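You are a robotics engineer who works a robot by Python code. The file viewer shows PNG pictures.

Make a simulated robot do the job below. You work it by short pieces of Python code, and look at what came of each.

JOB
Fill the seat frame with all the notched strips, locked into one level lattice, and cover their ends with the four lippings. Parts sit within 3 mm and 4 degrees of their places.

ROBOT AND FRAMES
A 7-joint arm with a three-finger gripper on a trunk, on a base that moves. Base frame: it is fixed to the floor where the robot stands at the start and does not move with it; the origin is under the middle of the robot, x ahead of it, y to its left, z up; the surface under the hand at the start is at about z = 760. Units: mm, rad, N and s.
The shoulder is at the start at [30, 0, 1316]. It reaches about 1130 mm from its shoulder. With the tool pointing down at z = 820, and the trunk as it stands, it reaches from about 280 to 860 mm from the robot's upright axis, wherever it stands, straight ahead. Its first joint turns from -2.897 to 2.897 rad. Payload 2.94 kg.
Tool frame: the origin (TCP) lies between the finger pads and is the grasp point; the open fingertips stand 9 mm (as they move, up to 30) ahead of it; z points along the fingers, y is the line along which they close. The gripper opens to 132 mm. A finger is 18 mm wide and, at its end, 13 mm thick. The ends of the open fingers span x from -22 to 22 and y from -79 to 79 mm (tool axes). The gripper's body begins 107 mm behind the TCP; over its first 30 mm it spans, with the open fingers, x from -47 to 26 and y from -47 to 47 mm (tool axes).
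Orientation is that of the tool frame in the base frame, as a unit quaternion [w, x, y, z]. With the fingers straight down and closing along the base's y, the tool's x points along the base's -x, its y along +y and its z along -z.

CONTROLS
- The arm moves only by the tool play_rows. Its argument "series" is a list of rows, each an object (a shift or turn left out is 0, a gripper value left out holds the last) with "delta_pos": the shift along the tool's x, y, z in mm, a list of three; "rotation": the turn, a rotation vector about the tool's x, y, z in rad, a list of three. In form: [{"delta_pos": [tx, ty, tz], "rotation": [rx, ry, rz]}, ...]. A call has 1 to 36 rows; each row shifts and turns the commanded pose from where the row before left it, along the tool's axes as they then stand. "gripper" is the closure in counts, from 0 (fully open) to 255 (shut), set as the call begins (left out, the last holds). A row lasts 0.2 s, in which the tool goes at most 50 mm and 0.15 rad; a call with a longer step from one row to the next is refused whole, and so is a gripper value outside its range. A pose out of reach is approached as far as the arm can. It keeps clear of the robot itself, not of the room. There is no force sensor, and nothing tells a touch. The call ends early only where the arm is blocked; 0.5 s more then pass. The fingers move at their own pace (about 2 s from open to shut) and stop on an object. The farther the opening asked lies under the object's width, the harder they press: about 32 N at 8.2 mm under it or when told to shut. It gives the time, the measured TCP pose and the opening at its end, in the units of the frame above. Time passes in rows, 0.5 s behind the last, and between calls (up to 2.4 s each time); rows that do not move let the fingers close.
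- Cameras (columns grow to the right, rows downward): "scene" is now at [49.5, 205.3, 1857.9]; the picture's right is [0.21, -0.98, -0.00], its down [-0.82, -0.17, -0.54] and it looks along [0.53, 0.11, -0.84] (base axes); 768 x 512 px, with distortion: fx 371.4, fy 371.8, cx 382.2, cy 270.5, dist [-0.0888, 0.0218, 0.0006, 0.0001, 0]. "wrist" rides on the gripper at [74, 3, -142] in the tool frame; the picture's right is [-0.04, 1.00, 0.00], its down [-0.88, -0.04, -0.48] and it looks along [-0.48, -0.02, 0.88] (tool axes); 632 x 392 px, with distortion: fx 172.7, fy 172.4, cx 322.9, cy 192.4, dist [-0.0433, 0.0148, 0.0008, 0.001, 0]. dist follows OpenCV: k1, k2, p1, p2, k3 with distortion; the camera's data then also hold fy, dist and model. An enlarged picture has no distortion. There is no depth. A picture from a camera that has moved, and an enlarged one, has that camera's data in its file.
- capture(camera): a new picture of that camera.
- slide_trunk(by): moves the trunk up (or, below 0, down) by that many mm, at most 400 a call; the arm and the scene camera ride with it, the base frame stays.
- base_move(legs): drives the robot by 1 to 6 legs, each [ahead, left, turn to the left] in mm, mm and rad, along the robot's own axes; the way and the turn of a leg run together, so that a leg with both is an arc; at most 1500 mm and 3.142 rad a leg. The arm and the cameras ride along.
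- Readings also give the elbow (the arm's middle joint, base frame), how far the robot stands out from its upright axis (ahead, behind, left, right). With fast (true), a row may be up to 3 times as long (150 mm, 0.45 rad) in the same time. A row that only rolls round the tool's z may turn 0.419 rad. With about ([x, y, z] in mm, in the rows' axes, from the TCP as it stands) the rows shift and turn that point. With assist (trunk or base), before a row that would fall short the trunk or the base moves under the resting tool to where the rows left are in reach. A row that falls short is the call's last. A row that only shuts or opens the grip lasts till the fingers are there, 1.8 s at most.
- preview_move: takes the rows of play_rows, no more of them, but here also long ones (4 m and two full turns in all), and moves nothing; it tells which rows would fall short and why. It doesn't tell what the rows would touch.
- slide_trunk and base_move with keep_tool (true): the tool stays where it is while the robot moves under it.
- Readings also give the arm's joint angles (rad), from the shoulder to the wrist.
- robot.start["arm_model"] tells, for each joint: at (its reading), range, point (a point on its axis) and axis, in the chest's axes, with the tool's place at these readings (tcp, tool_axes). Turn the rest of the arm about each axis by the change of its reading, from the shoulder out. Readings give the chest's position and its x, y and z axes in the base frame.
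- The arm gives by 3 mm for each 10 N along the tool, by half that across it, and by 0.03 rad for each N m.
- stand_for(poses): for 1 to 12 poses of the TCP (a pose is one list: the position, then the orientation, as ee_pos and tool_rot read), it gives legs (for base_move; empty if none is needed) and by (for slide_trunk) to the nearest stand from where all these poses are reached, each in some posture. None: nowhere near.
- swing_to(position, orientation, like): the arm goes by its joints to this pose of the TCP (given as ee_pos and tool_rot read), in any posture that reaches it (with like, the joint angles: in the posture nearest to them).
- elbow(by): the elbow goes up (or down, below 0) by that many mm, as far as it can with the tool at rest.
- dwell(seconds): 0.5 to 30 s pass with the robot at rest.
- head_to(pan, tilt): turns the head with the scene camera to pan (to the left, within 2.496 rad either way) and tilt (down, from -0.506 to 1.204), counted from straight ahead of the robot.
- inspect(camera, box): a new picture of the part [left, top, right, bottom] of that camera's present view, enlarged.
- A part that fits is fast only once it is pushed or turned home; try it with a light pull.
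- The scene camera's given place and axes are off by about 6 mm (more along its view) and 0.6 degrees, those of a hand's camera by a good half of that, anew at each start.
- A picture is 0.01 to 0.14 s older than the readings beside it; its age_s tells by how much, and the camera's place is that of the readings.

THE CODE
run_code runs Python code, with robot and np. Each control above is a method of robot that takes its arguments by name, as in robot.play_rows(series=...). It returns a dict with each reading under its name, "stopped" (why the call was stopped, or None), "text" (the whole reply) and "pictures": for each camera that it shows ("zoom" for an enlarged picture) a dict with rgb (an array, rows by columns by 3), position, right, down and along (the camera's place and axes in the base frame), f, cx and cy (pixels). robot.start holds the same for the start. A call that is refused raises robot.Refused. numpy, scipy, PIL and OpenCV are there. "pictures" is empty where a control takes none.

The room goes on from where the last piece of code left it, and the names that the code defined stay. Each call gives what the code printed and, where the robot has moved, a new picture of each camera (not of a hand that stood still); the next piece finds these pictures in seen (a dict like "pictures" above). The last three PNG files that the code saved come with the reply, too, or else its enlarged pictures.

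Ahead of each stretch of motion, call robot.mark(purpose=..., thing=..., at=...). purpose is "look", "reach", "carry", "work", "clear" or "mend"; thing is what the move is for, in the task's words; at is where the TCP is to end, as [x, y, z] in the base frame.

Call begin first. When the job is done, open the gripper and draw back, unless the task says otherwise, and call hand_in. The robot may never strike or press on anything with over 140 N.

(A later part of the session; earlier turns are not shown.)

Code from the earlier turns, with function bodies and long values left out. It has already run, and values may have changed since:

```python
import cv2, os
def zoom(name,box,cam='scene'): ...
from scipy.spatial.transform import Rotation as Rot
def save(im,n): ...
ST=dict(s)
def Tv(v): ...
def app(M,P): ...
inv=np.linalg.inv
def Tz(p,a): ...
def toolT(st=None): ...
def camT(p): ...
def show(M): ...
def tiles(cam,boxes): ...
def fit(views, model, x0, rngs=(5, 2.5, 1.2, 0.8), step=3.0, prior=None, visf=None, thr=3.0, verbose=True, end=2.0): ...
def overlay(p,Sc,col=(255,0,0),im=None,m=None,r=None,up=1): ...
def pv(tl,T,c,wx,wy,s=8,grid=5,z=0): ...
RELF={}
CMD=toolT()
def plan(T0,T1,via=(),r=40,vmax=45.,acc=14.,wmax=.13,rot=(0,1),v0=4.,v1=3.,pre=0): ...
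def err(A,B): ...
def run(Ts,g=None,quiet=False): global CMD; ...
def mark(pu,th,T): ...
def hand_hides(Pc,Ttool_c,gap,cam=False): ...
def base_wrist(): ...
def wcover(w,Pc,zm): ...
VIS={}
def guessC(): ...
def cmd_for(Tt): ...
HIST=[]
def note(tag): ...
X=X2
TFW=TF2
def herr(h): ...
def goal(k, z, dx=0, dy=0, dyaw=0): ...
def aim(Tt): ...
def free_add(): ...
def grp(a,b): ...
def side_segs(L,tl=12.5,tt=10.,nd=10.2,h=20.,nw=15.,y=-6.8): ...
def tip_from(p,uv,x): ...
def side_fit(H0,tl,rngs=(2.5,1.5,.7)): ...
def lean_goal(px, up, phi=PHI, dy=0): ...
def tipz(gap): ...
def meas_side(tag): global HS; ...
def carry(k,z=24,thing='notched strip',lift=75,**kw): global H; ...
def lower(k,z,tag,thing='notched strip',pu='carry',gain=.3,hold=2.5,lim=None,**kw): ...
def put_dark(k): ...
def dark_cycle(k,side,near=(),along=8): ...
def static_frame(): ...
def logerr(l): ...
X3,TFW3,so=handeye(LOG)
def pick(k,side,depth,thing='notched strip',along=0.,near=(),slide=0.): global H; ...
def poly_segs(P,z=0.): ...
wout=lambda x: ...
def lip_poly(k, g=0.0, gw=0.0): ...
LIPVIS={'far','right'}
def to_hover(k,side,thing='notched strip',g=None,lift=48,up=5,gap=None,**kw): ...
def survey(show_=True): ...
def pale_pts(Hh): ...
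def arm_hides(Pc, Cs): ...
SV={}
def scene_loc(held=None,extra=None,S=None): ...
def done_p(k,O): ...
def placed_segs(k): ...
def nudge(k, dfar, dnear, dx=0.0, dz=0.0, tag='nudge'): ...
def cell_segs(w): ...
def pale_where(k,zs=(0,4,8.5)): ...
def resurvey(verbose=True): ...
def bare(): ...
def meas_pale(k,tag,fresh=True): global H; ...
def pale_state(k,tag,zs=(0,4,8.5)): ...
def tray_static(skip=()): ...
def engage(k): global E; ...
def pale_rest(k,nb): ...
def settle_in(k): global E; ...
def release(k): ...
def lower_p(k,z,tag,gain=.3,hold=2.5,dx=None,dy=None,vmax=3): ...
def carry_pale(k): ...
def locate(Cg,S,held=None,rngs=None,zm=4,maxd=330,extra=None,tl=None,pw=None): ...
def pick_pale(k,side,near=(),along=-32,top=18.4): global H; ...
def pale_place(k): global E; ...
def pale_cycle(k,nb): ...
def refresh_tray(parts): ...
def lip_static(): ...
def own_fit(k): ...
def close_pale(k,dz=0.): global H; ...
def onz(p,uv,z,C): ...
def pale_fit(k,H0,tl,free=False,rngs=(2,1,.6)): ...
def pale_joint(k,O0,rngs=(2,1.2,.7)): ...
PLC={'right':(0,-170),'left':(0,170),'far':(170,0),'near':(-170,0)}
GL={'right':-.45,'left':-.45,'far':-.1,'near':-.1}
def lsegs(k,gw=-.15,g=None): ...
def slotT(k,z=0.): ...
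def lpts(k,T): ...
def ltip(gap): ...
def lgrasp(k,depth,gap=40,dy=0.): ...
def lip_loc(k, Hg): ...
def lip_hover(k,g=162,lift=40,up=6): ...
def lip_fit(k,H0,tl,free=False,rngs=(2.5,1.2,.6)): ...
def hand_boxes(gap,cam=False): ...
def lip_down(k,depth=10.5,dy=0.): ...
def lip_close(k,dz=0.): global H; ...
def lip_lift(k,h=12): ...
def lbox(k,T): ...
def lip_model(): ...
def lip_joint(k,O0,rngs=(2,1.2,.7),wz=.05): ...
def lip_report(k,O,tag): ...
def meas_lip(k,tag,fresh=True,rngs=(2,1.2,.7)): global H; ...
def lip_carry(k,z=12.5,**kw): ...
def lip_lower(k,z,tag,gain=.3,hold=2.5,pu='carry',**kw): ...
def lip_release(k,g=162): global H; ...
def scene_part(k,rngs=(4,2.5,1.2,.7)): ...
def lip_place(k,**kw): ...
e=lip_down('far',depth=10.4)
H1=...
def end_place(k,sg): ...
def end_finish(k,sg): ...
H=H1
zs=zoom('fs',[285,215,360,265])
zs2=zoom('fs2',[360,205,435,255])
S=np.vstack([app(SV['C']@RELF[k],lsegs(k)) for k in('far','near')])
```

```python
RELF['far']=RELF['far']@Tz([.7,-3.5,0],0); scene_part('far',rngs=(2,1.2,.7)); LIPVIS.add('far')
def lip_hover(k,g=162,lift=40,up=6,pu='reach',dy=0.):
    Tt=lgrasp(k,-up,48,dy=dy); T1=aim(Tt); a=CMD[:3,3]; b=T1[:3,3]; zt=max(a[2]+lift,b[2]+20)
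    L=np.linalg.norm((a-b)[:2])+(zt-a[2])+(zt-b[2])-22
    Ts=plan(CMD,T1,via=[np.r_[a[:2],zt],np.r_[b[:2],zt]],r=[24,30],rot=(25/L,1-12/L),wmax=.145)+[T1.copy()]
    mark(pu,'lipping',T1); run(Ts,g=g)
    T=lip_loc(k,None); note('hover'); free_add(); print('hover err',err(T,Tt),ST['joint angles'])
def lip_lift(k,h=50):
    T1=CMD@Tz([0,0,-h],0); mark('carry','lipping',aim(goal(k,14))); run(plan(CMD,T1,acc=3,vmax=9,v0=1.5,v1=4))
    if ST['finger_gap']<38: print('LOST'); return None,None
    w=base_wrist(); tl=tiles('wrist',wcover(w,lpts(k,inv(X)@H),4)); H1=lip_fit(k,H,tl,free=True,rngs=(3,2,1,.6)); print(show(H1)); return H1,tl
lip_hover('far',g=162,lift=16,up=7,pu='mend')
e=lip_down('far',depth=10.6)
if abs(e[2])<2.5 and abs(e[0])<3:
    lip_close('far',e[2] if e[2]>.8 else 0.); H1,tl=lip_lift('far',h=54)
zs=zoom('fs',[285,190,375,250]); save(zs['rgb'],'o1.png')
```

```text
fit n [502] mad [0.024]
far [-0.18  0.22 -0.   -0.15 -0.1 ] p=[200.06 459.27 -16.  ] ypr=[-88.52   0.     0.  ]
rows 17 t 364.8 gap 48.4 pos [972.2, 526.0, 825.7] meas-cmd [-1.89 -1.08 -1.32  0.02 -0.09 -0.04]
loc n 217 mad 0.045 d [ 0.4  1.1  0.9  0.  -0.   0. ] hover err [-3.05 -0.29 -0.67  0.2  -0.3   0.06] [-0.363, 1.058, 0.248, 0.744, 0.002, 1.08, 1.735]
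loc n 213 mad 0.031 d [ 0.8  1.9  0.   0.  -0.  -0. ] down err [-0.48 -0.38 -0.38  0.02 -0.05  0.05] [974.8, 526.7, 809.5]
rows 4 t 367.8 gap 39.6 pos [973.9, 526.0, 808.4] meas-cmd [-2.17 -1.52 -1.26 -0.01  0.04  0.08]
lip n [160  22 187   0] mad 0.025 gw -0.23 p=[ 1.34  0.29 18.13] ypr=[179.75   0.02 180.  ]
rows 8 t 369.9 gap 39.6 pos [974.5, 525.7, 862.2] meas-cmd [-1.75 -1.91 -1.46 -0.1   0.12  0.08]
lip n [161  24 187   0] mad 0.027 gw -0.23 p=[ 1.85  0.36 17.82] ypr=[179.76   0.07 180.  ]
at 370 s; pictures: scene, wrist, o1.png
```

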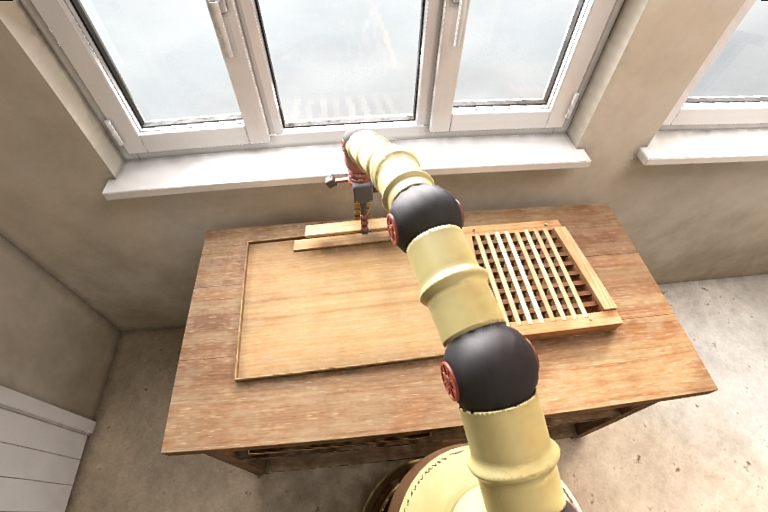

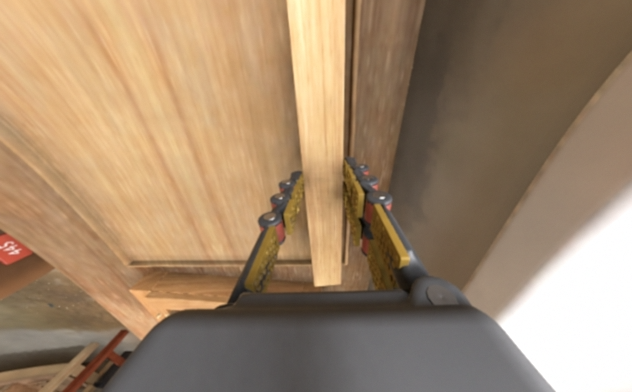

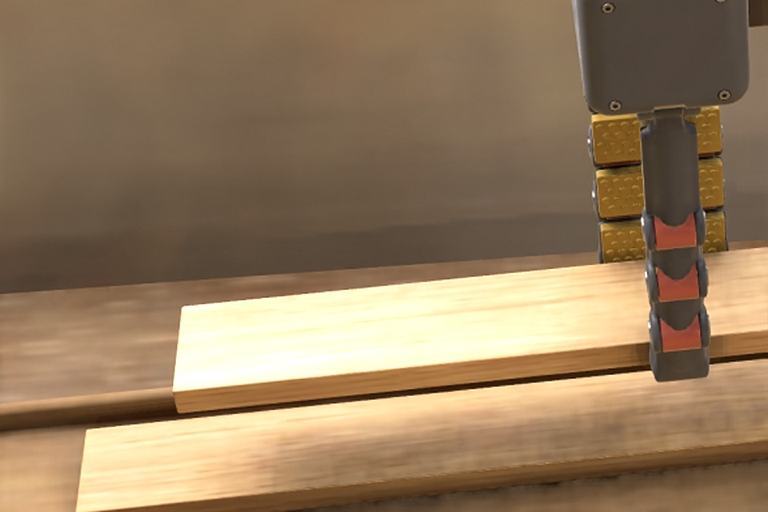

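```python
def lip_carry(k,z=12.5,vmax=32,**kw):
    Tt=goal(k,z,**kw); T1=aim(Tt); a=CMD[:3,3]; b=T1[:3,3]; zt=b[2]+(28-z)
    Ts=plan(CMD,T1,via=[np.r_[b[:2],zt]],r=14,vmax=vmax,acc=6,v0=2,rot=(.05,.93))+[T1.copy()]
    mark('carry','lipping',T1); run(Ts)
    if ST['finger_gap']<38: print('LOST'); return None,None
    O,E=meas_lip(k,'carry'); free_add(); print('  err',err(VIS['T'],Tt)); return O,E
H=H1; print(end_place('far',+1))
zs=zoom('fs',[445,195,580,285]); save(zs['rgb'],'o1.png')
```

```text
rows 22 t 375.3 gap 39.6 pos [1027.8, 69.1, 851.2] meas-cmd [ 0.04 -1.5  -0.89  0.07 -0.43  0.04]
loc n 1214 mad 0.128 d [-0.3 -0.2  0.9 -0.1  0.1 -0. ] scene n 824 mad 0.061 joint n [array([161,  24, 187,   0]), array([ 98,   0, 109,  24])] mad [0.051, 0.04] [-0.1  -0.27] 
  carry H p=[ 1.85  0.37 17.55] ypr=[179.75  -0.04 179.99] | holes (along, across, up): +end [-0.01  1.94 16.44] -end [-0.01  1.77 15.74] gap 39.6
  err [ 0.59 -0.67 -0.67 -0.27 -0.11  0.03]
loc n 1179 mad 0.111 d [ 0.6 -0.1 -0.3 -0.   0.1  0. ] scene n 810 mad 0.06 joint n [array([161,  24, 187,   0]), array([ 98,   0, 109,  24])] mad [0.048, 0.021] [-0.12 -0.2 ] 
  h9 H p=[ 1.91  0.35 17.22] ypr=[179.76  -0.11 179.98] | holes (along, across, up): +end [0.71 0.98 8.35] -end [0.71 0.83 8.1 ] gap 39.6
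  err [-0.   -0.72 -0.69 -0.13 -0.06  0.04]
loc n 1130 mad 0.114 d [ 0.  -0.   0.3 -0.   0.2  0. ] scene n 786 mad 0.051 joint n [array([161,  24, 187,   0]), array([ 98,   0, 109,  24])] mad [0.052, 0.026] [-0.13 -0.23] 
  h3 H p=[ 1.84  0.35 17.44] ypr=[179.76  -0.06 179.97] | holes (along, across, up): +end [0.35 0.03 2.07] -end [ 0.35 -0.09  1.66] gap 39.6
  err [-0.34 -0.24 -0.42 -0.05 -0.04  0.03]
loc n 1135 mad 0.107 d [ 0.1  0.5 -0.1 -0.   0.1 -0. ] scene n 774 mad 0.049 joint n [array([161,  24, 187,   0]), array([ 98,   0, 109,  24])] mad [0.064, 0.032] [-0.13 -0.25] 
  home H p=[ 1.87  0.36 17.47] ypr=[179.76  -0.08 179.96] | holes (along, across, up): +end [-0.1  -0.25 -0.01] -end [-0.1  -0.31 -0.16] gap 39.6
rows 1 t 378.8 gap 48.1 pos [1025.5, 67.7, 834.7] meas-cmd [-1.22 -2.49  1.72 -0.03 -0.08 -0.1 ]
loc n 1117 mad 0.102 d [ 0.5  0.6  0.2 -0.   0.   0. ] scene n 772 mad 0.049 joint n [array([198,  24, 202,   0]), array([125,   0, 111,  24])] mad [0.066, 0.033] [-0.14 -0.27] 
  lies H p=[ 2.28  0.29 15.54] ypr=[ 179.72   -0.1  -179.86] | holes (along, across, up): +end [-0.02 -0.27 -0.09] -end [-0.02 -0.28 -0.19] gap 48.1
True
at 379 s; pictures: scene, wrist, o1.png
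```

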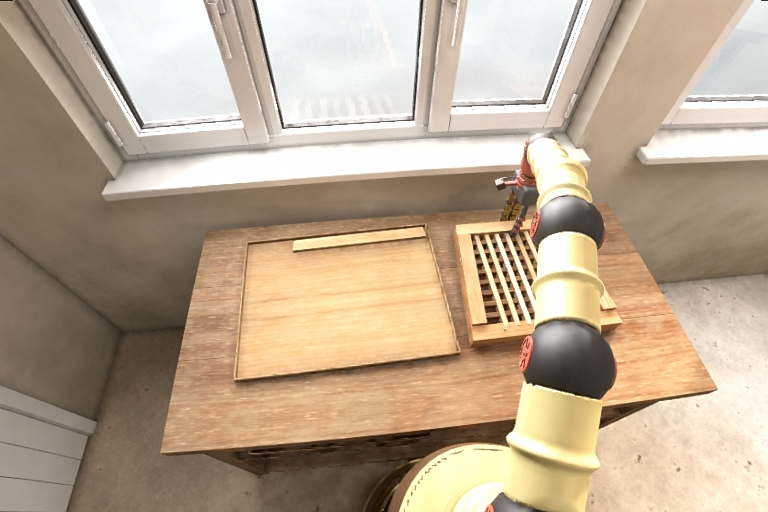

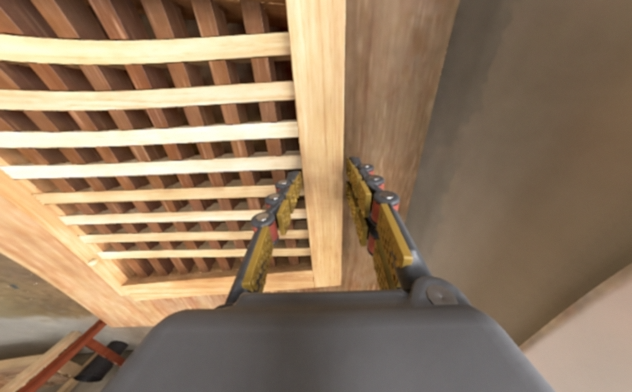

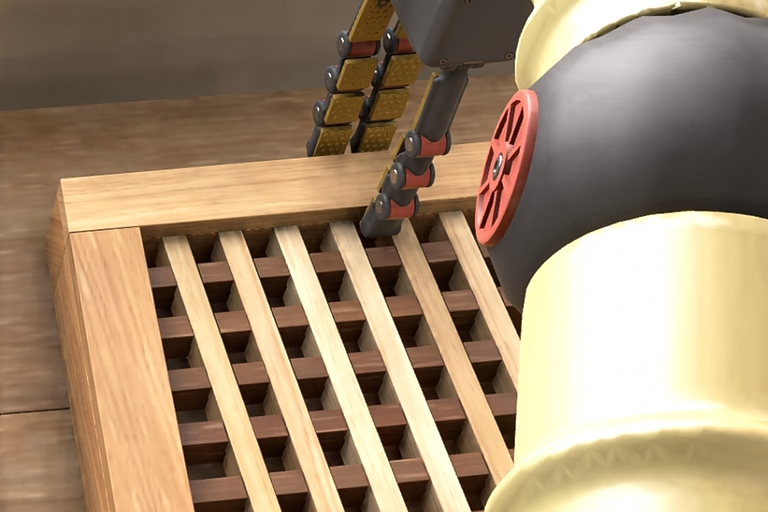

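```python
scene_loc(S=lip_model(),extra=lpts('near',RELF['near'])); scene_part('near',rngs=(2,1.2,.7)); LIPVIS.add('near')
def lip_loc(k,Hg): return locate(guessC(),np.vstack([app(RELF[j],lsegs(j)) for j in LIPVIS]),maxd=380)
lip_hover('near',g=None,lift=36,up=6,dy=-20)
zw2=zoom('fw2',[250,110,420,230],'wrist'); save(overlay(zw2,app(VIS['C']@RELF['near'],lsegs('near'))),'o2.png')
```

```text
scene n 891 mad 0.087 fit n [598] mad [0.026]
near [-0.17  0.43 -0.   -0.12  0.12] p=[203.56 469.95 -28.  ] ypr=[-88.51   0.     0.  ]
rows 18 t 383.1 gap 48.1 pos [956.8, 534.6, 812.8] meas-cmd [-0.54  0.45 -1.57 -0.12 -0.06 -0.44]
loc n 199 mad 0.041 d [ 0.7  1.9  0.3  0.  -0.   0.1] hover err [-0.2   0.83 -1.75  0.05 -0.01 -0.25] [-0.379, 1.038, 0.269, 0.785, 0.002, 1.042, 1.756]
at 383 s; pictures: scene, wrist, o2.png
```

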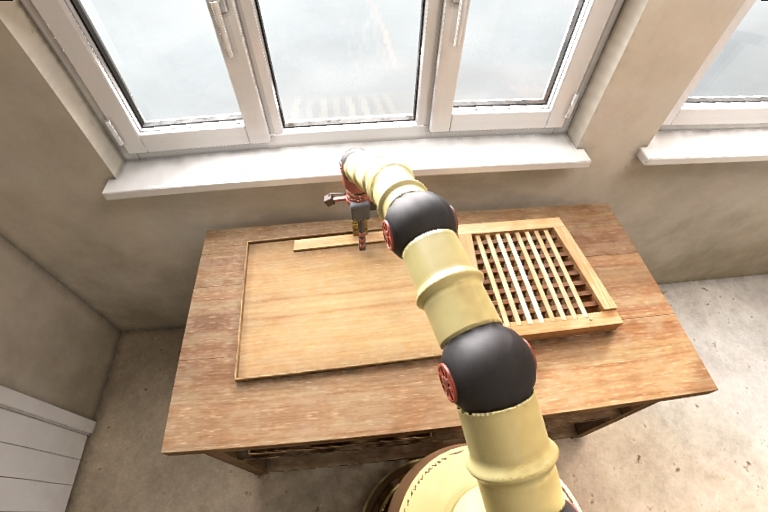

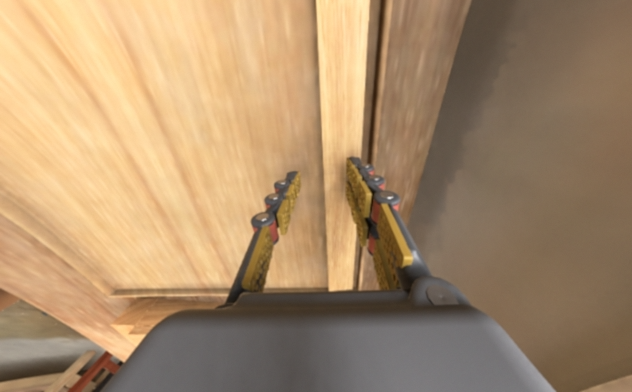

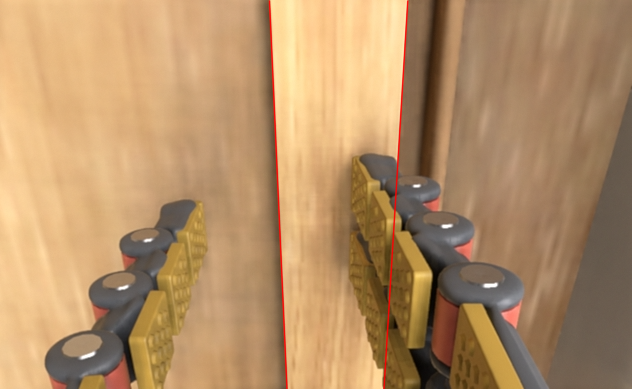

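```python
Ta=cmd_for(lgrasp('near',2.3,48,dy=-20)); Tb=cmd_for(lgrasp('near',2.3,48,dy=-34))
mark('work','lipping',Tb); run(plan(CMD,Tb,via=[Ta[:3,3]],r=1.2,acc=2.5,vmax=3.5,v0=1.5,v1=1.2)+[Tb.copy()])
def lip_here(k,dy0):
    # readings give the hand; the lipping is fitted in its camera
    w=base_wrist(); Cr=inv(X3)@inv(toolT())@TFW3; T0=RELF[k]@Tz([0,dy0,0],0)
    tl=tiles('wrist',wcover(w,app(Cr,lpts(k,T0)),4))
    x,info=fit([tl],lambda x,_:app(Cr@T0@Tz([0,x[0],x[2]],x[1]),lsegs(k)[[0,2]]),np.zeros(3),rngs=(8,5,3,1.5,.7),step=2,visf=lambda x,_,Pc:~hand_hides(Pc,inv(X),ST['finger_gap']),prior=lambda v:v*[0,0,.3]); print(x)
    return T0@Tz([0,x[0],0],x[1]),tl
Tn,tl=lip_here('near',-11); print(show(Tn),show(RELF['near']))
zw2=zoom('fw2',[250,110,420,230],'wrist'); zs=zoom('fs',[285,215,435,275]); save(np.vstack([cv2.resize(zw2['rgb'],(768,473)),zs['rgb']]),'o2.png')
```

```text
rows 8 t 385.7 gap 48.1 pos [943.3, 528.4, 807.1] meas-cmd [-0.68 -2.06 -0.75 -0.    0.03 -0.05]
fit n [264] mad [0.031]
[ 4.08 -0.02 -1.62]
p=[196.64 469.77 -28.  ] ypr=[-89.68   0.     0.  ] p=[203.56 469.95 -28.  ] ypr=[-88.51   0.     0.  ]
at 386 s; pictures: scene, wrist, o2.png
```

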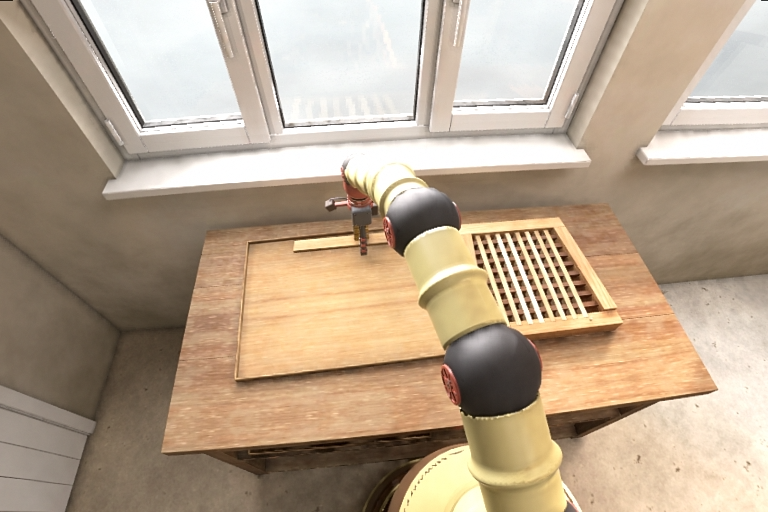

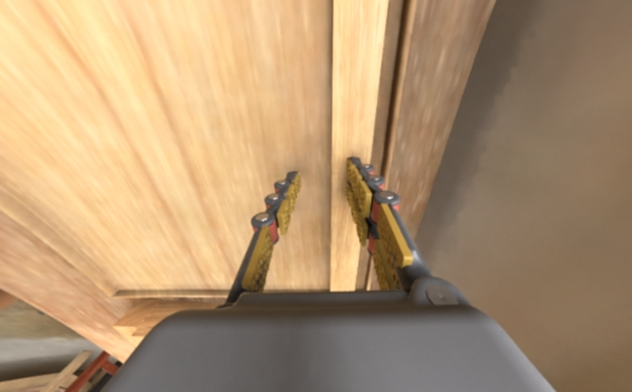

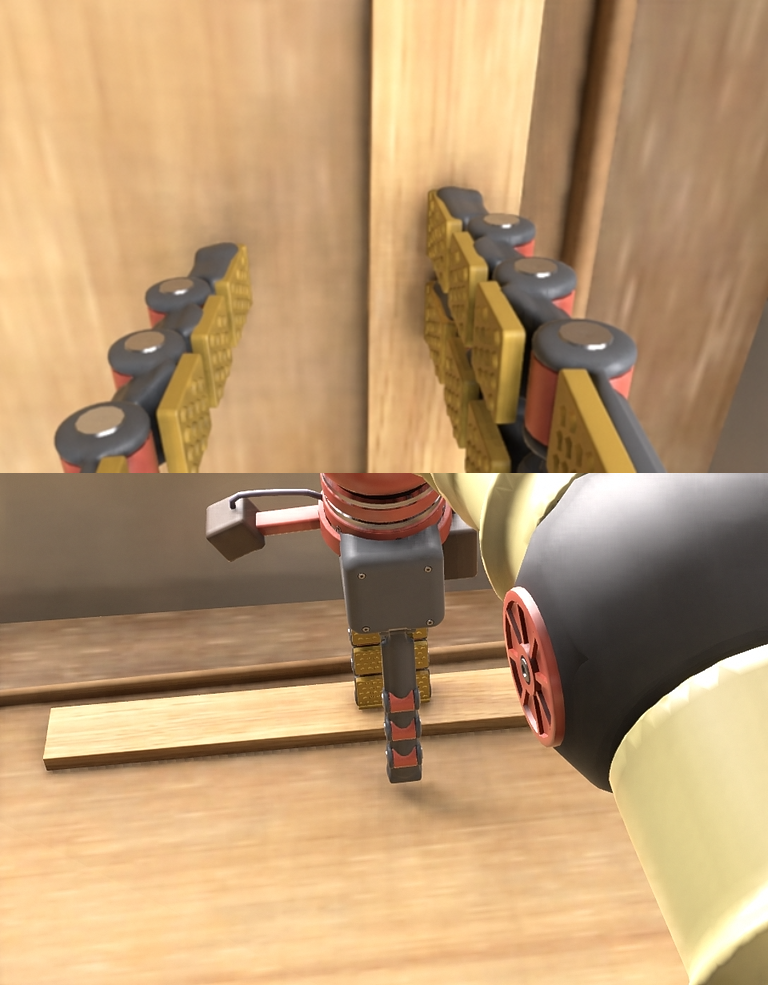

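```python
Ta=CMD@Tz([0,0,1.4],0); Tb=CMD@Tz([0,-6.5,1.4],0)
mark('work','lipping',Tb); run(plan(CMD,Tb,via=[Ta[:3,3]],r=.6,acc=2.5,vmax=3,v0=1.5,v1=1.2)+[Tb.copy()])
RELF['near']=Tn; Tn,tl=lip_here('near',-5); print(show(Tn)); RELF['near']=Tn
scene_loc(S=lip_model(),extra=lpts('near',RELF['near'])); VIS['T']=inv(inv(X3)@inv(toolT())@TFW3)@inv(X); scene_part('near',rngs=(3,2,1.2,.7))
zw2=zoom('fw2',[250,110,420,230],'wrist'); zs=zoom('fs',[285,215,435,275]); save(np.vstack([cv2.resize(zw2['rgb'],(768,473)),overlay(zs,app(SV['C']@RELF['near'],lsegs('near')))]),'o2.png')
```

```text
rows 5 t 386.7 gap 48.1 pos [937.3, 527.3, 808.0] meas-cmd [-0.31 -1.85  1.53 -0.06 -0.22 -0.05]
fit n [264] mad [0.035]
[-0.76 -0.   -0.65]
p=[190.88 469.73 -28.  ] ypr=[-89.71   0.     0.  ]
scene n 1378 mad 0.095 fit n [574] mad [0.021]
near [-1502.15     3.99    -0.      -0.16 -1501.82] p=[ 187.2  1971.89  -28.  ] ypr=[-89.8   0.    0. ]
at 387 s; pictures: scene, wrist, o2.png
```

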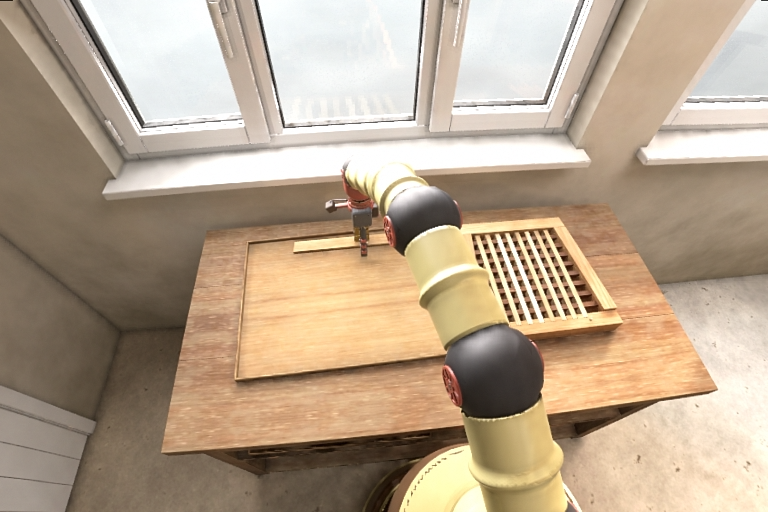

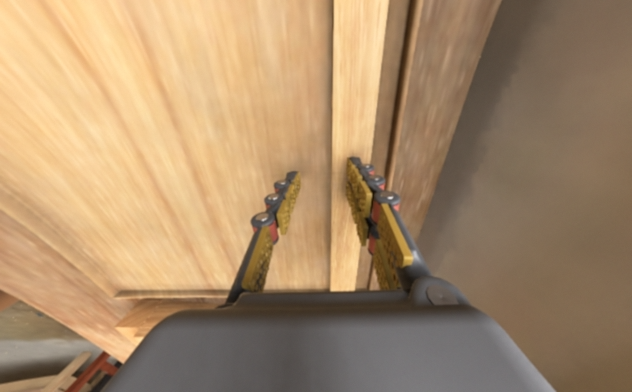

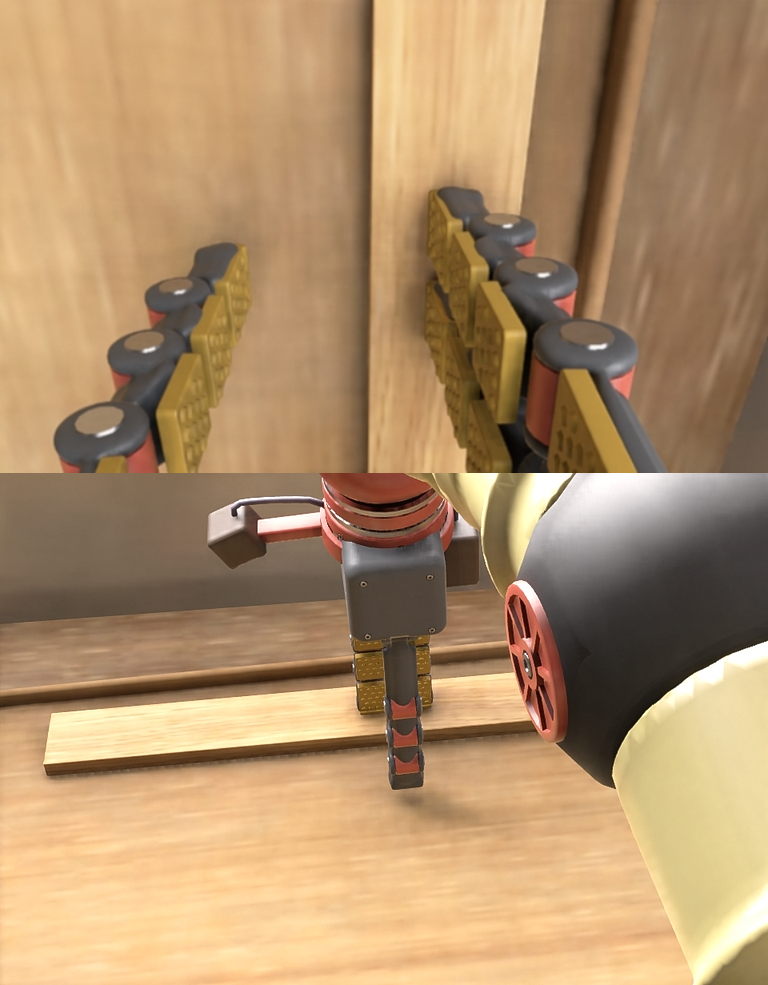

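```python
T0=Tn; C=SV['C']
x,info=fit([SV['tl']],lambda x,_:app(C@T0@Tz([x[0],x[1],0],x[2]),lsegs('near',-.27,0.)),np.zeros(3),rngs=(3,2,1.2,.7),step=1.5,visf=lambda x,_,Pc:~hand_hides(Pc,C@VIS['T'],48,True)&~arm_hides(Pc,C),prior=lambda v:v*[.05,.05,1])
RELF['near']=T0@Tz([x[0],x[1],0],x[2]); print(show(RELF['near'])); GL['near']=0.
Tt=lgrasp('near',-4.5,48,dy=-.5); T1=aim(Tt); a=CMD[:3,3]; b=T1[:3,3]
mark('reach','lipping',T1); run(plan(CMD,T1,via=[np.r_[a[:2],b[2]+1]],r=4,acc=3.5,vmax=8,v0=2,v1=1.5)+[T1.copy()])
T=lip_loc('near',None); note('hover'); free_add(); print(err(T,Tt))
e=lip_down('near',depth=10.8,dy=-.7)
if abs(e[2])<2.5 and abs(e[0])<3:
    lip_close('near',e[2] if e[2]>.8 else 0.); H1,tl=lip_lift('near',h=68)
zs=zoom('fs',[285,190,435,275]); save(zs['rgb'],'o1.png')
```

```text
fit n [292] mad [0.058]
p=[192.83 469.99 -28.  ] ypr=[-89.71   0.     0.  ]
rows 8 t 388.6 gap 48.1 pos [965.8, 534.4, 813.1] meas-cmd [-0.19 -1.46 -0.33 -0.16 -0.31  0.26]
loc n 242 mad 0.034 d [ 2.1  1.8  0.1  0.  -0.   0. ] [ 0.6  -0.81  0.03 -0.14 -0.24  0.41]
loc n 213 mad 0.028 d [ 1.4  0.  -0.6  0.  -0.  -0. ] down err [ 0.71 -3.14  0.53  0.17  0.08 -0.09] [966.2, 534.3, 798.1]
rows 4 t 392.3 gap 39.5 pos [964.0, 535.6, 798.2] meas-cmd [-1.39 -0.56  0.31 -0.17 -0.05  0.09]
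lip n [174   0 198   0] mad 0.02 gw -0.15 p=[ 3.59  0.28 18.84] ypr=[179.62   0.17 180.  ]
rows 10 t 394.7 gap 39.5 pos [965.2, 534.1, 867.4] meas-cmd [-0.53 -1.98  1.51 -0.18  0.11  0.09]
lip n [172   0 195   0] mad 0.039 gw -0.15 p=[ 4.56  0.31 18.85] ypr=[179.62   0.19 180.  ]
at 395 s; pictures: scene, wrist, o1.png
```

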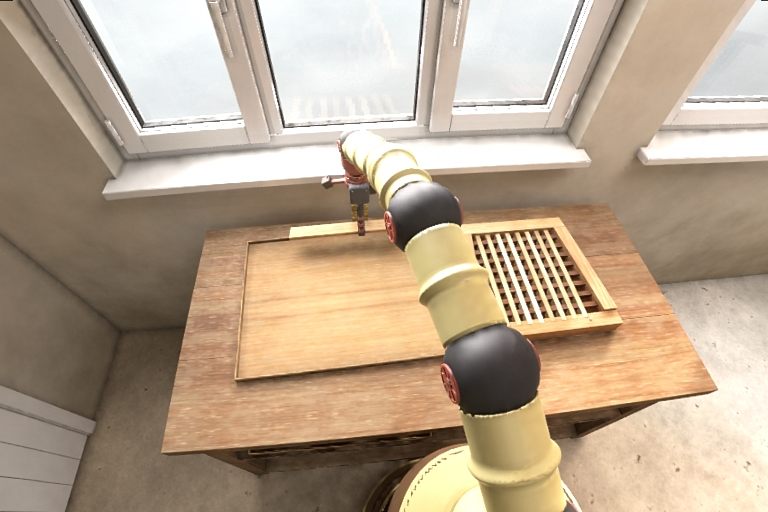

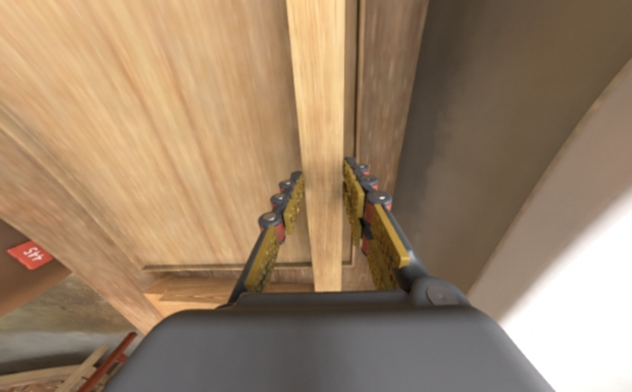

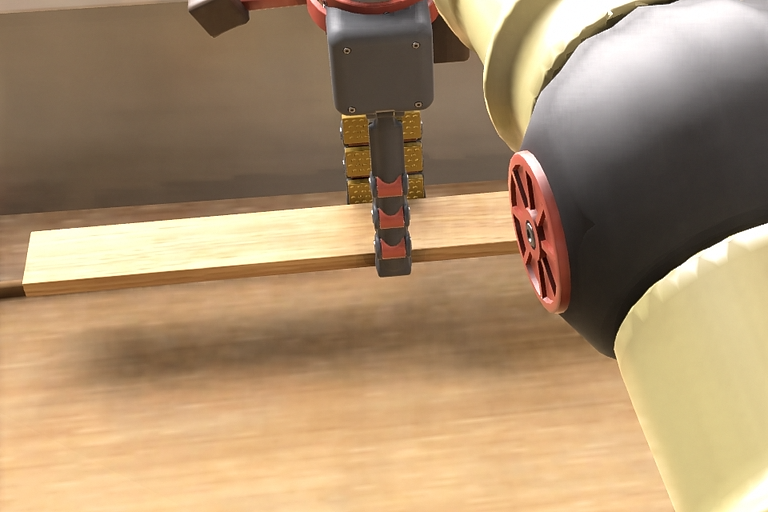

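```python
H=H1.copy(); H[0,3]=2.5; k='near'
Tt=goal(k,17,dx=-1.2,dy=.5); T1=aim(Tt); a=CMD[:3,3]; b=T1[:3,3]
mark('carry','lipping',T1); run(plan(CMD,T1,via=[np.r_[b[:2],b[2]+11]],r=14,vmax=32,acc=6,v0=2,rot=(.05,.93))+[T1.copy()])
if ST['finger_gap']>38:
    O,E=meas_lip(k,'carry',rngs=(5,3,1.5,.7)); free_add(); print(err(VIS['T'],Tt))
    zs=zoom('fs',[455,295,545,355]); zs2=zoom('fs2',[545,285,635,345]); save(np.vstack([overlay(z_,app(SV['C']@O,lsegs(k))) for z_ in (zs,zs2)]),'o1.png')
```

```text
rows 26 t 400.8 gap 39.5 pos [690.4, 8.7, 853.5] meas-cmd [-0.6  -0.97 -0.92  0.07  0.05 -0.26]
loc n 1030 mad 0.067 d [ 0.2 -0.3 -0.1  0.   0.1  0. ] scene n 1596 mad 0.084 joint n [array([172,   0, 198,   0]), array([123,   0, 164,  21])] mad [0.045, 0.028] [-0.15 -0.26] 
  carry H p=[ 4.81  0.43 17.73] ypr=[179.61   0.1  179.99] | holes (along, across, up): +end [-1.2  -1.6  16.62] -end [-1.2  -0.88 17.53] gap 39.5
[-0.13 -1.69 -1.06  0.13  0.12 -0.18]
at 401 s; pictures: scene, wrist, o1.png
```

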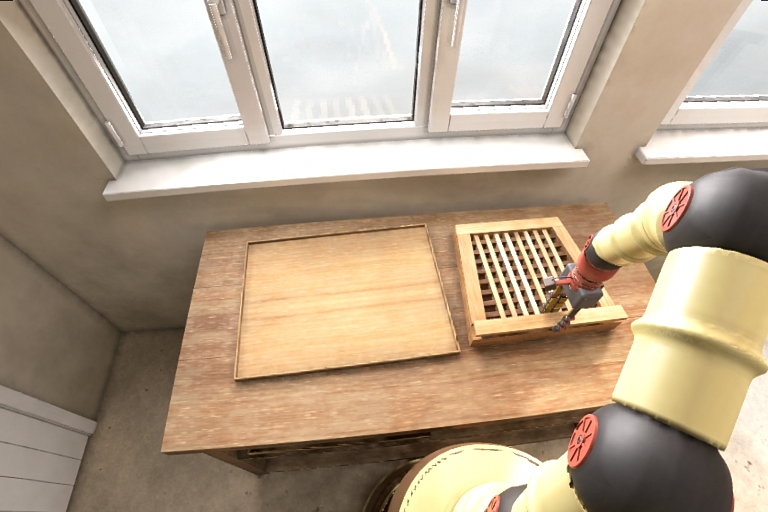

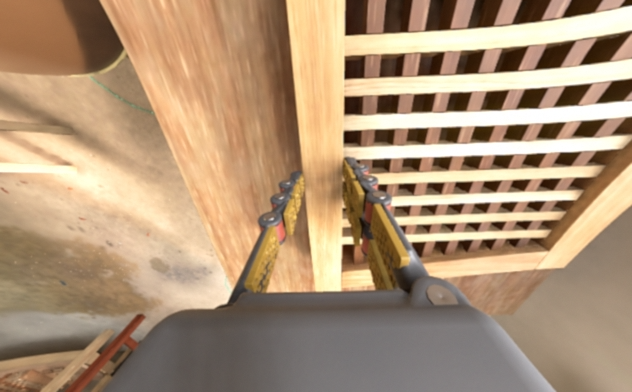

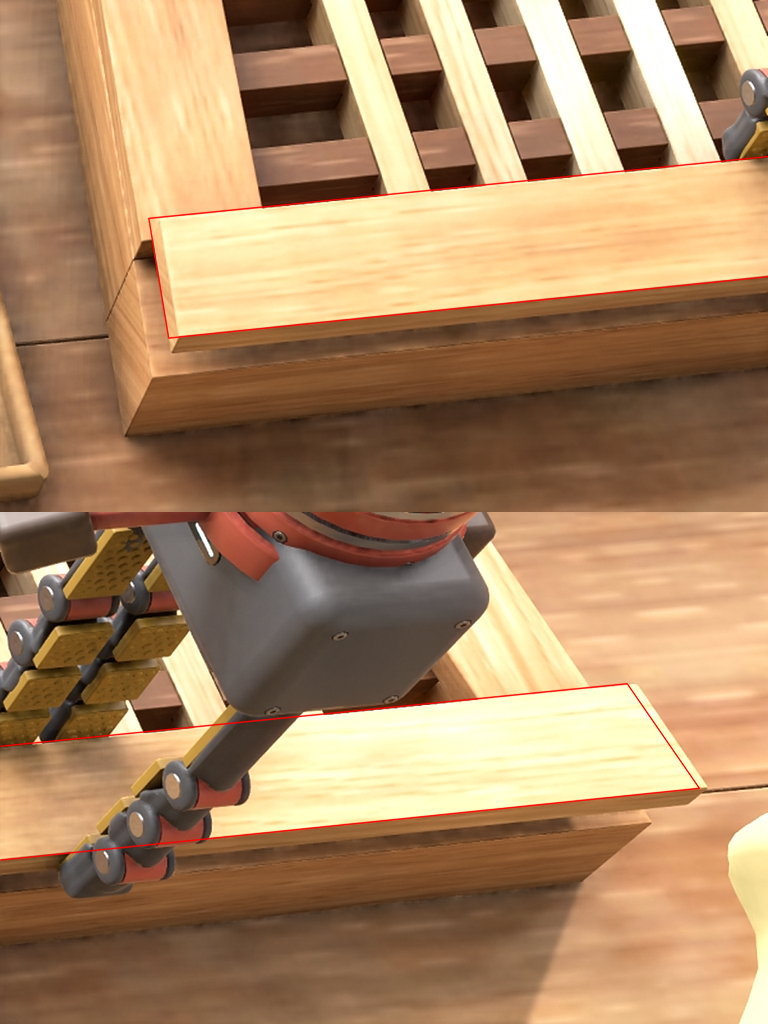

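```python
_arm=arm_hides
def lip_joint(k,O0,rngs=(1.5,1.,.7),wz=.05):
    Cs=[VIS['C'],SV['C']]; T=VIS['T']; gap=ST['finger_gap']
    def vis(x,j,Pc):
        if j==0: return ~hand_hides(Pc,inv(X),gap-1)
        return ~hand_hides(Pc,Cs[1]@T,gap,True)
    x,info=fit([VIS['tl'],SV['tl']],lambda x,j:app(Cs[j]@O0@Tv(x[:6]),lsegs(k,-.25+x[6+j])),np.zeros(8),rngs=rngs,step=1.5,visf=vis,verbose=False,prior=lambda v:v*[.05,.02,wz,300,3,1,2,2])
    print('joint n',[np.bincount(info['IF'][j][0][info['M'][j][:,0].astype(int)],minlength=4) for j in (0,1)],'mad',[float(np.median(np.abs(r)).round(3)) for r in info['R'] if len(r)],x[6:],end=' ')
    return O0@Tv(x[:6])
H[0,3]=1.4; O,E=meas_lip(k,'carry',fresh=False,rngs=(1.5,1,.7))
save(np.vstack([overlay(z_,app(SV['C']@O,lsegs(k))) for z_ in (zs,zs2)]),'o1.png')
```

```text
scene n 1596 mad 0.083 joint n [array([173,   0, 197,   0]), array([148,  24, 216,  24])] mad [0.044, 0.029] [-0.05 -0.15] 
  carry H p=[ 1.65  0.46 17.73] ypr=[179.62   0.1  180.  ] | holes (along, across, up): +end [ 1.95 -1.61 16.59] -end [ 1.96 -0.88 17.51] gap 39.5
at 401 s; pictures: o1.png
```

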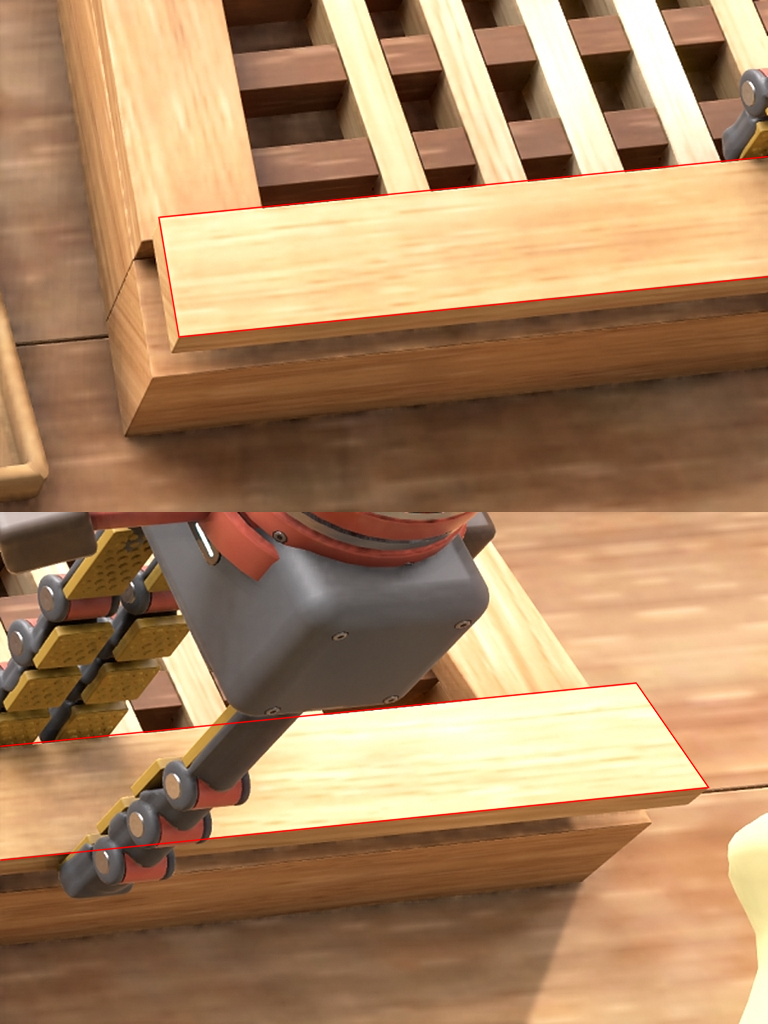

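```python
O,E=lip_lower('near',8.6,'h9',gain=.25,dx=-.9,hold=4.5)
if E[:,2].max()<11.0 and np.abs(E[:,:2]).max()<2.1: free_add(); print(end_finish('near',-1))
zs=zoom('fs',[455,275,635,360]); save(zs['rgb'],'o1.png')
```

```text
loc n 999 mad 0.063 d [ 0.1 -1.2  1.4 -0.1  0.1  0. ] scene n 1590 mad 0.08 joint n [array([173,   0, 198,   0]), array([148,  24, 216,  24])] mad [0.044, 0.027] [-0.06 -0.16] 
  h9 H p=[ 2.07  0.45 17.57] ypr=[179.61   0.1  180.  ] | holes (along, across, up): +end [ 0.31 -1.5   8.57] -end [ 0.31 -0.8   9.59] gap 39.5
  err [-0.18 -0.86  0.31  0.24  0.16 -0.17]
loc n 948 mad 0.065 d [ 0.5 -0.6  0.8  0.2  0.3  0. ] scene n 1481 mad 0.08 joint n [array([174,   0, 198,   0]), array([149,  24, 216,  24])] mad [0.036, 0.046] [-0.03 -0.18] 
  h3 H p=[ 1.73  0.44 17.88] ypr=[179.62   0.3  179.99] | holes (along, across, up): +end [ 0.55 -0.26  1.81] -end [0.55 0.21 1.22] gap 39.5
  err [ 0.32 -0.19 -0.67  0.06  0.05 -0.1 ]
loc n 979 mad 0.063 d [-0.   0.3  0.9  0.   0.   0.1] scene n 1496 mad 0.08 joint n [array([174,   0, 198,   0]), array([148,  24, 216,  24])] mad [0.043, 0.03] [-0.07 -0.17] 
  home H p=[ 1.92  0.45 17.42] ypr=[179.63   0.07 179.99] | holes (along, across, up): +end [ 0.4  -0.51  0.25] -end [0.4  0.21 0.11] gap 39.5
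rows 1 t 404.1 gap 47.9 pos [690.5, 9.2, 833.7] meas-cmd [-1.2  -1.91 -0.48  0.17  0.06 -0.22]
loc n 917 mad 0.062 d [ 1.   0.1  0.7 -0.   0.1  0. ] scene n 1504 mad 0.081 joint n [array([208,   0, 211,   0]), array([176,  24, 215,  24])] mad [0.047, 0.031] [-0.09 -0.2 ] 
  lies H p=[ 1.82  0.23 15.31] ypr=[179.67   0.11 179.91] | holes (along, across, up): +end [ 0.45 -0.54  0.23] -end [0.45 0.22 0.08] gap 47.9
True
at 404 s; pictures: scene, wrist, o1.png
```

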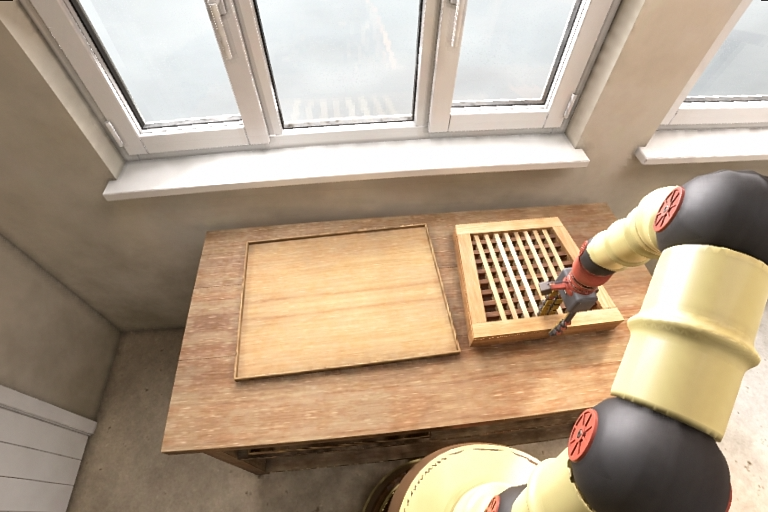

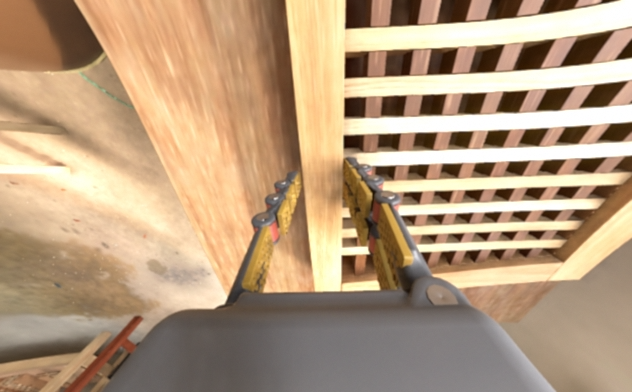

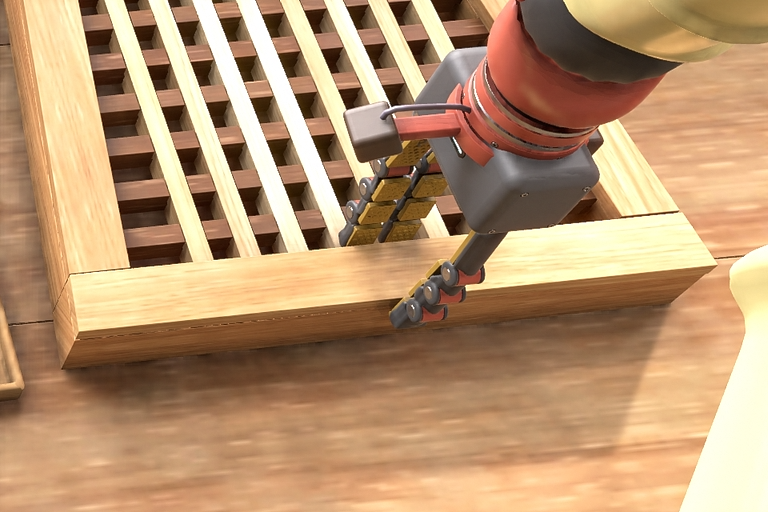

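```python
T1=CMD@Tz([0,0,-35],0); T2=CMD.copy(); T2[:3,3]=[560,-170,1010]; T2[:3,:3]=Rot.from_rotvec([0,0,-.25]).as_matrix()@CMD[:3,:3]
mark('clear','seat frame',T2); run(plan(CMD,T1,acc=8,vmax=16,v0=3,v1=12))
run(plan(CMD,T2,via=[CMD[:3,3]+[0,0,70]],r=60,v0=12),g=0)
T=locate(guessC(),lip_model(),maxd=600,zm=5)
Pall=np.array([(x,y,6) for x in range(-200,201,15) for y in range(-220,221,15)])
S=lip_model(); scene_loc(S=S,extra=Pall)
Ws=camT(SV['tl'][0])@SV['C']; print(show(Ws))
save(pv(SV['tl'],Ws,(0,0),430,470,2.1,grid=50,z=6),'o1.png')
zs=zoom('fs',[445,210,635,355]); save(zs['rgb'],'o2.png')
```

```text
rows 3 t 405.2 gap 47.9 pos [690.6, 10.5, 867.8] meas-cmd [-1.06 -0.71 -1.38  0.15  0.22 -0.22]
rows 10 t 407.4 gap 131.8 pos [558.1, -170.2, 1009.7] meas-cmd [-1.9  -0.2  -0.3   0.09 -0.06  0.32]
loc n 878 mad 0.107 d [ 1.3  0.5  0.6  0.1  0.1 -0.1] scene n 2337 mad 0.112 p=[863.85  40.98 802.49] ypr=[ 9.46 -0.21  0.14]
at 407 s; pictures: scene, wrist, o1.png, o2.png
```

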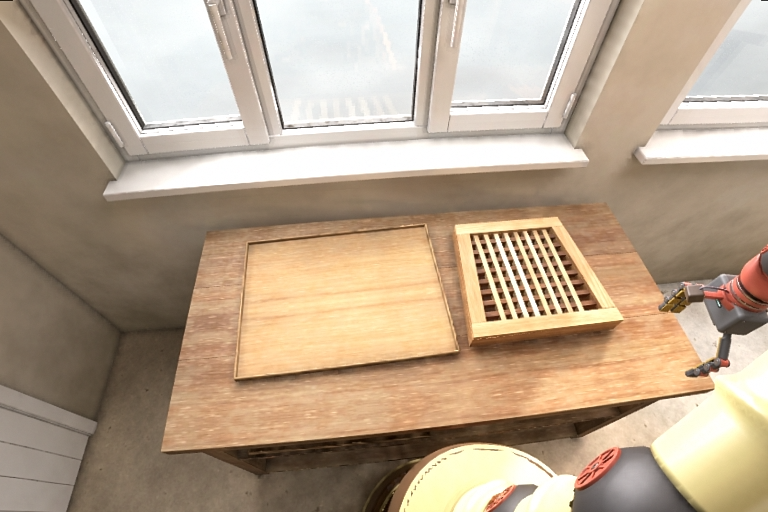

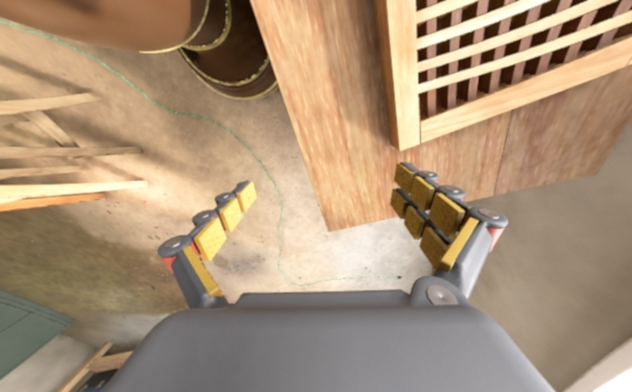

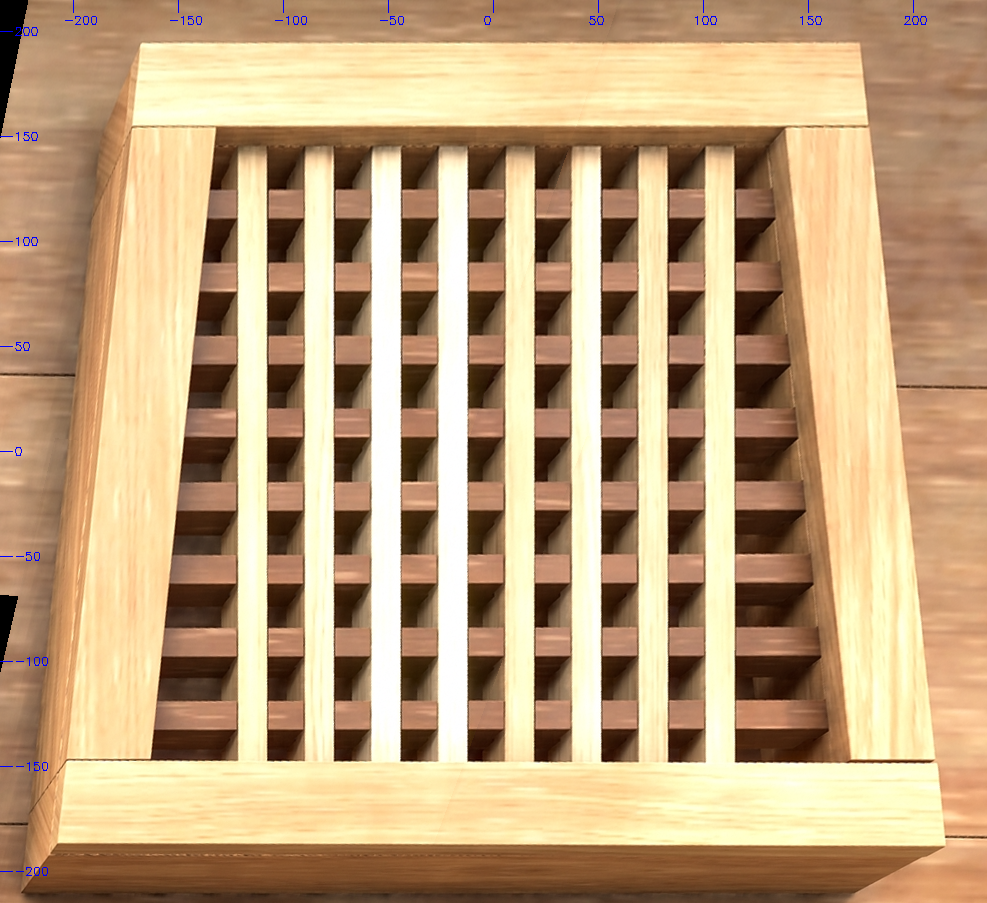

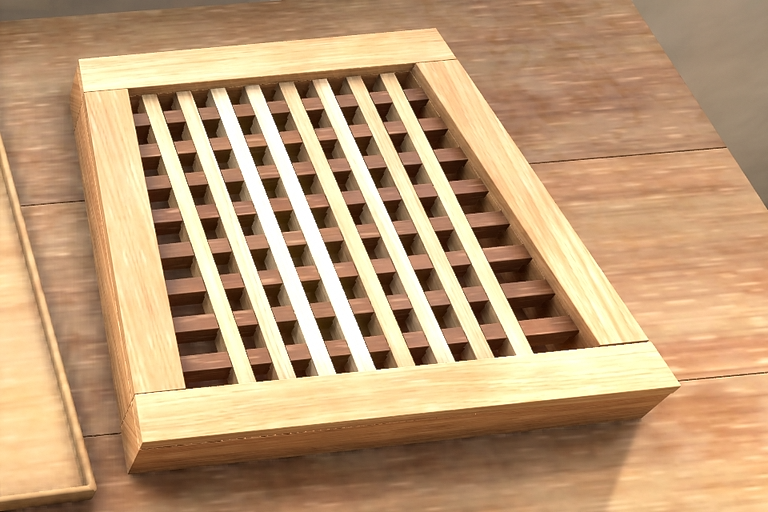

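```python
C=SV['C']
for k in PLC:
    T0=slotT(k)
    x,info=fit([SV['tl']],lambda x,_:app(C@T0@Tz([x[0],x[1],0],x[2]),lsegs(k,-.2)),np.zeros(3),rngs=(1.3,.9,.6),step=1.5,verbose=False)
    print(k,'along, across',x[:2],'deg',round(np.degrees(x[2]),2))
ims=[cv2.resize(zoom('c',b)['rgb'],(576,384),interpolation=cv2.INTER_AREA) for b in ([445,215,499,251],[525,208,579,244],[455,310,509,346],[578,296,632,332])]
save(np.vstack([np.hstack(ims[:2]),np.hstack(ims[2:])]),'o1.png')
```

```text
right along, across [-0.14  0.01] deg -0.08
left along, across [-0.56 -0.09] deg 0.08
far along, across [-0.12 -0.32] deg 0.02
near along, across [ 0.53 -0.01] deg -0.19
at 407 s; pictures: o1.png
```

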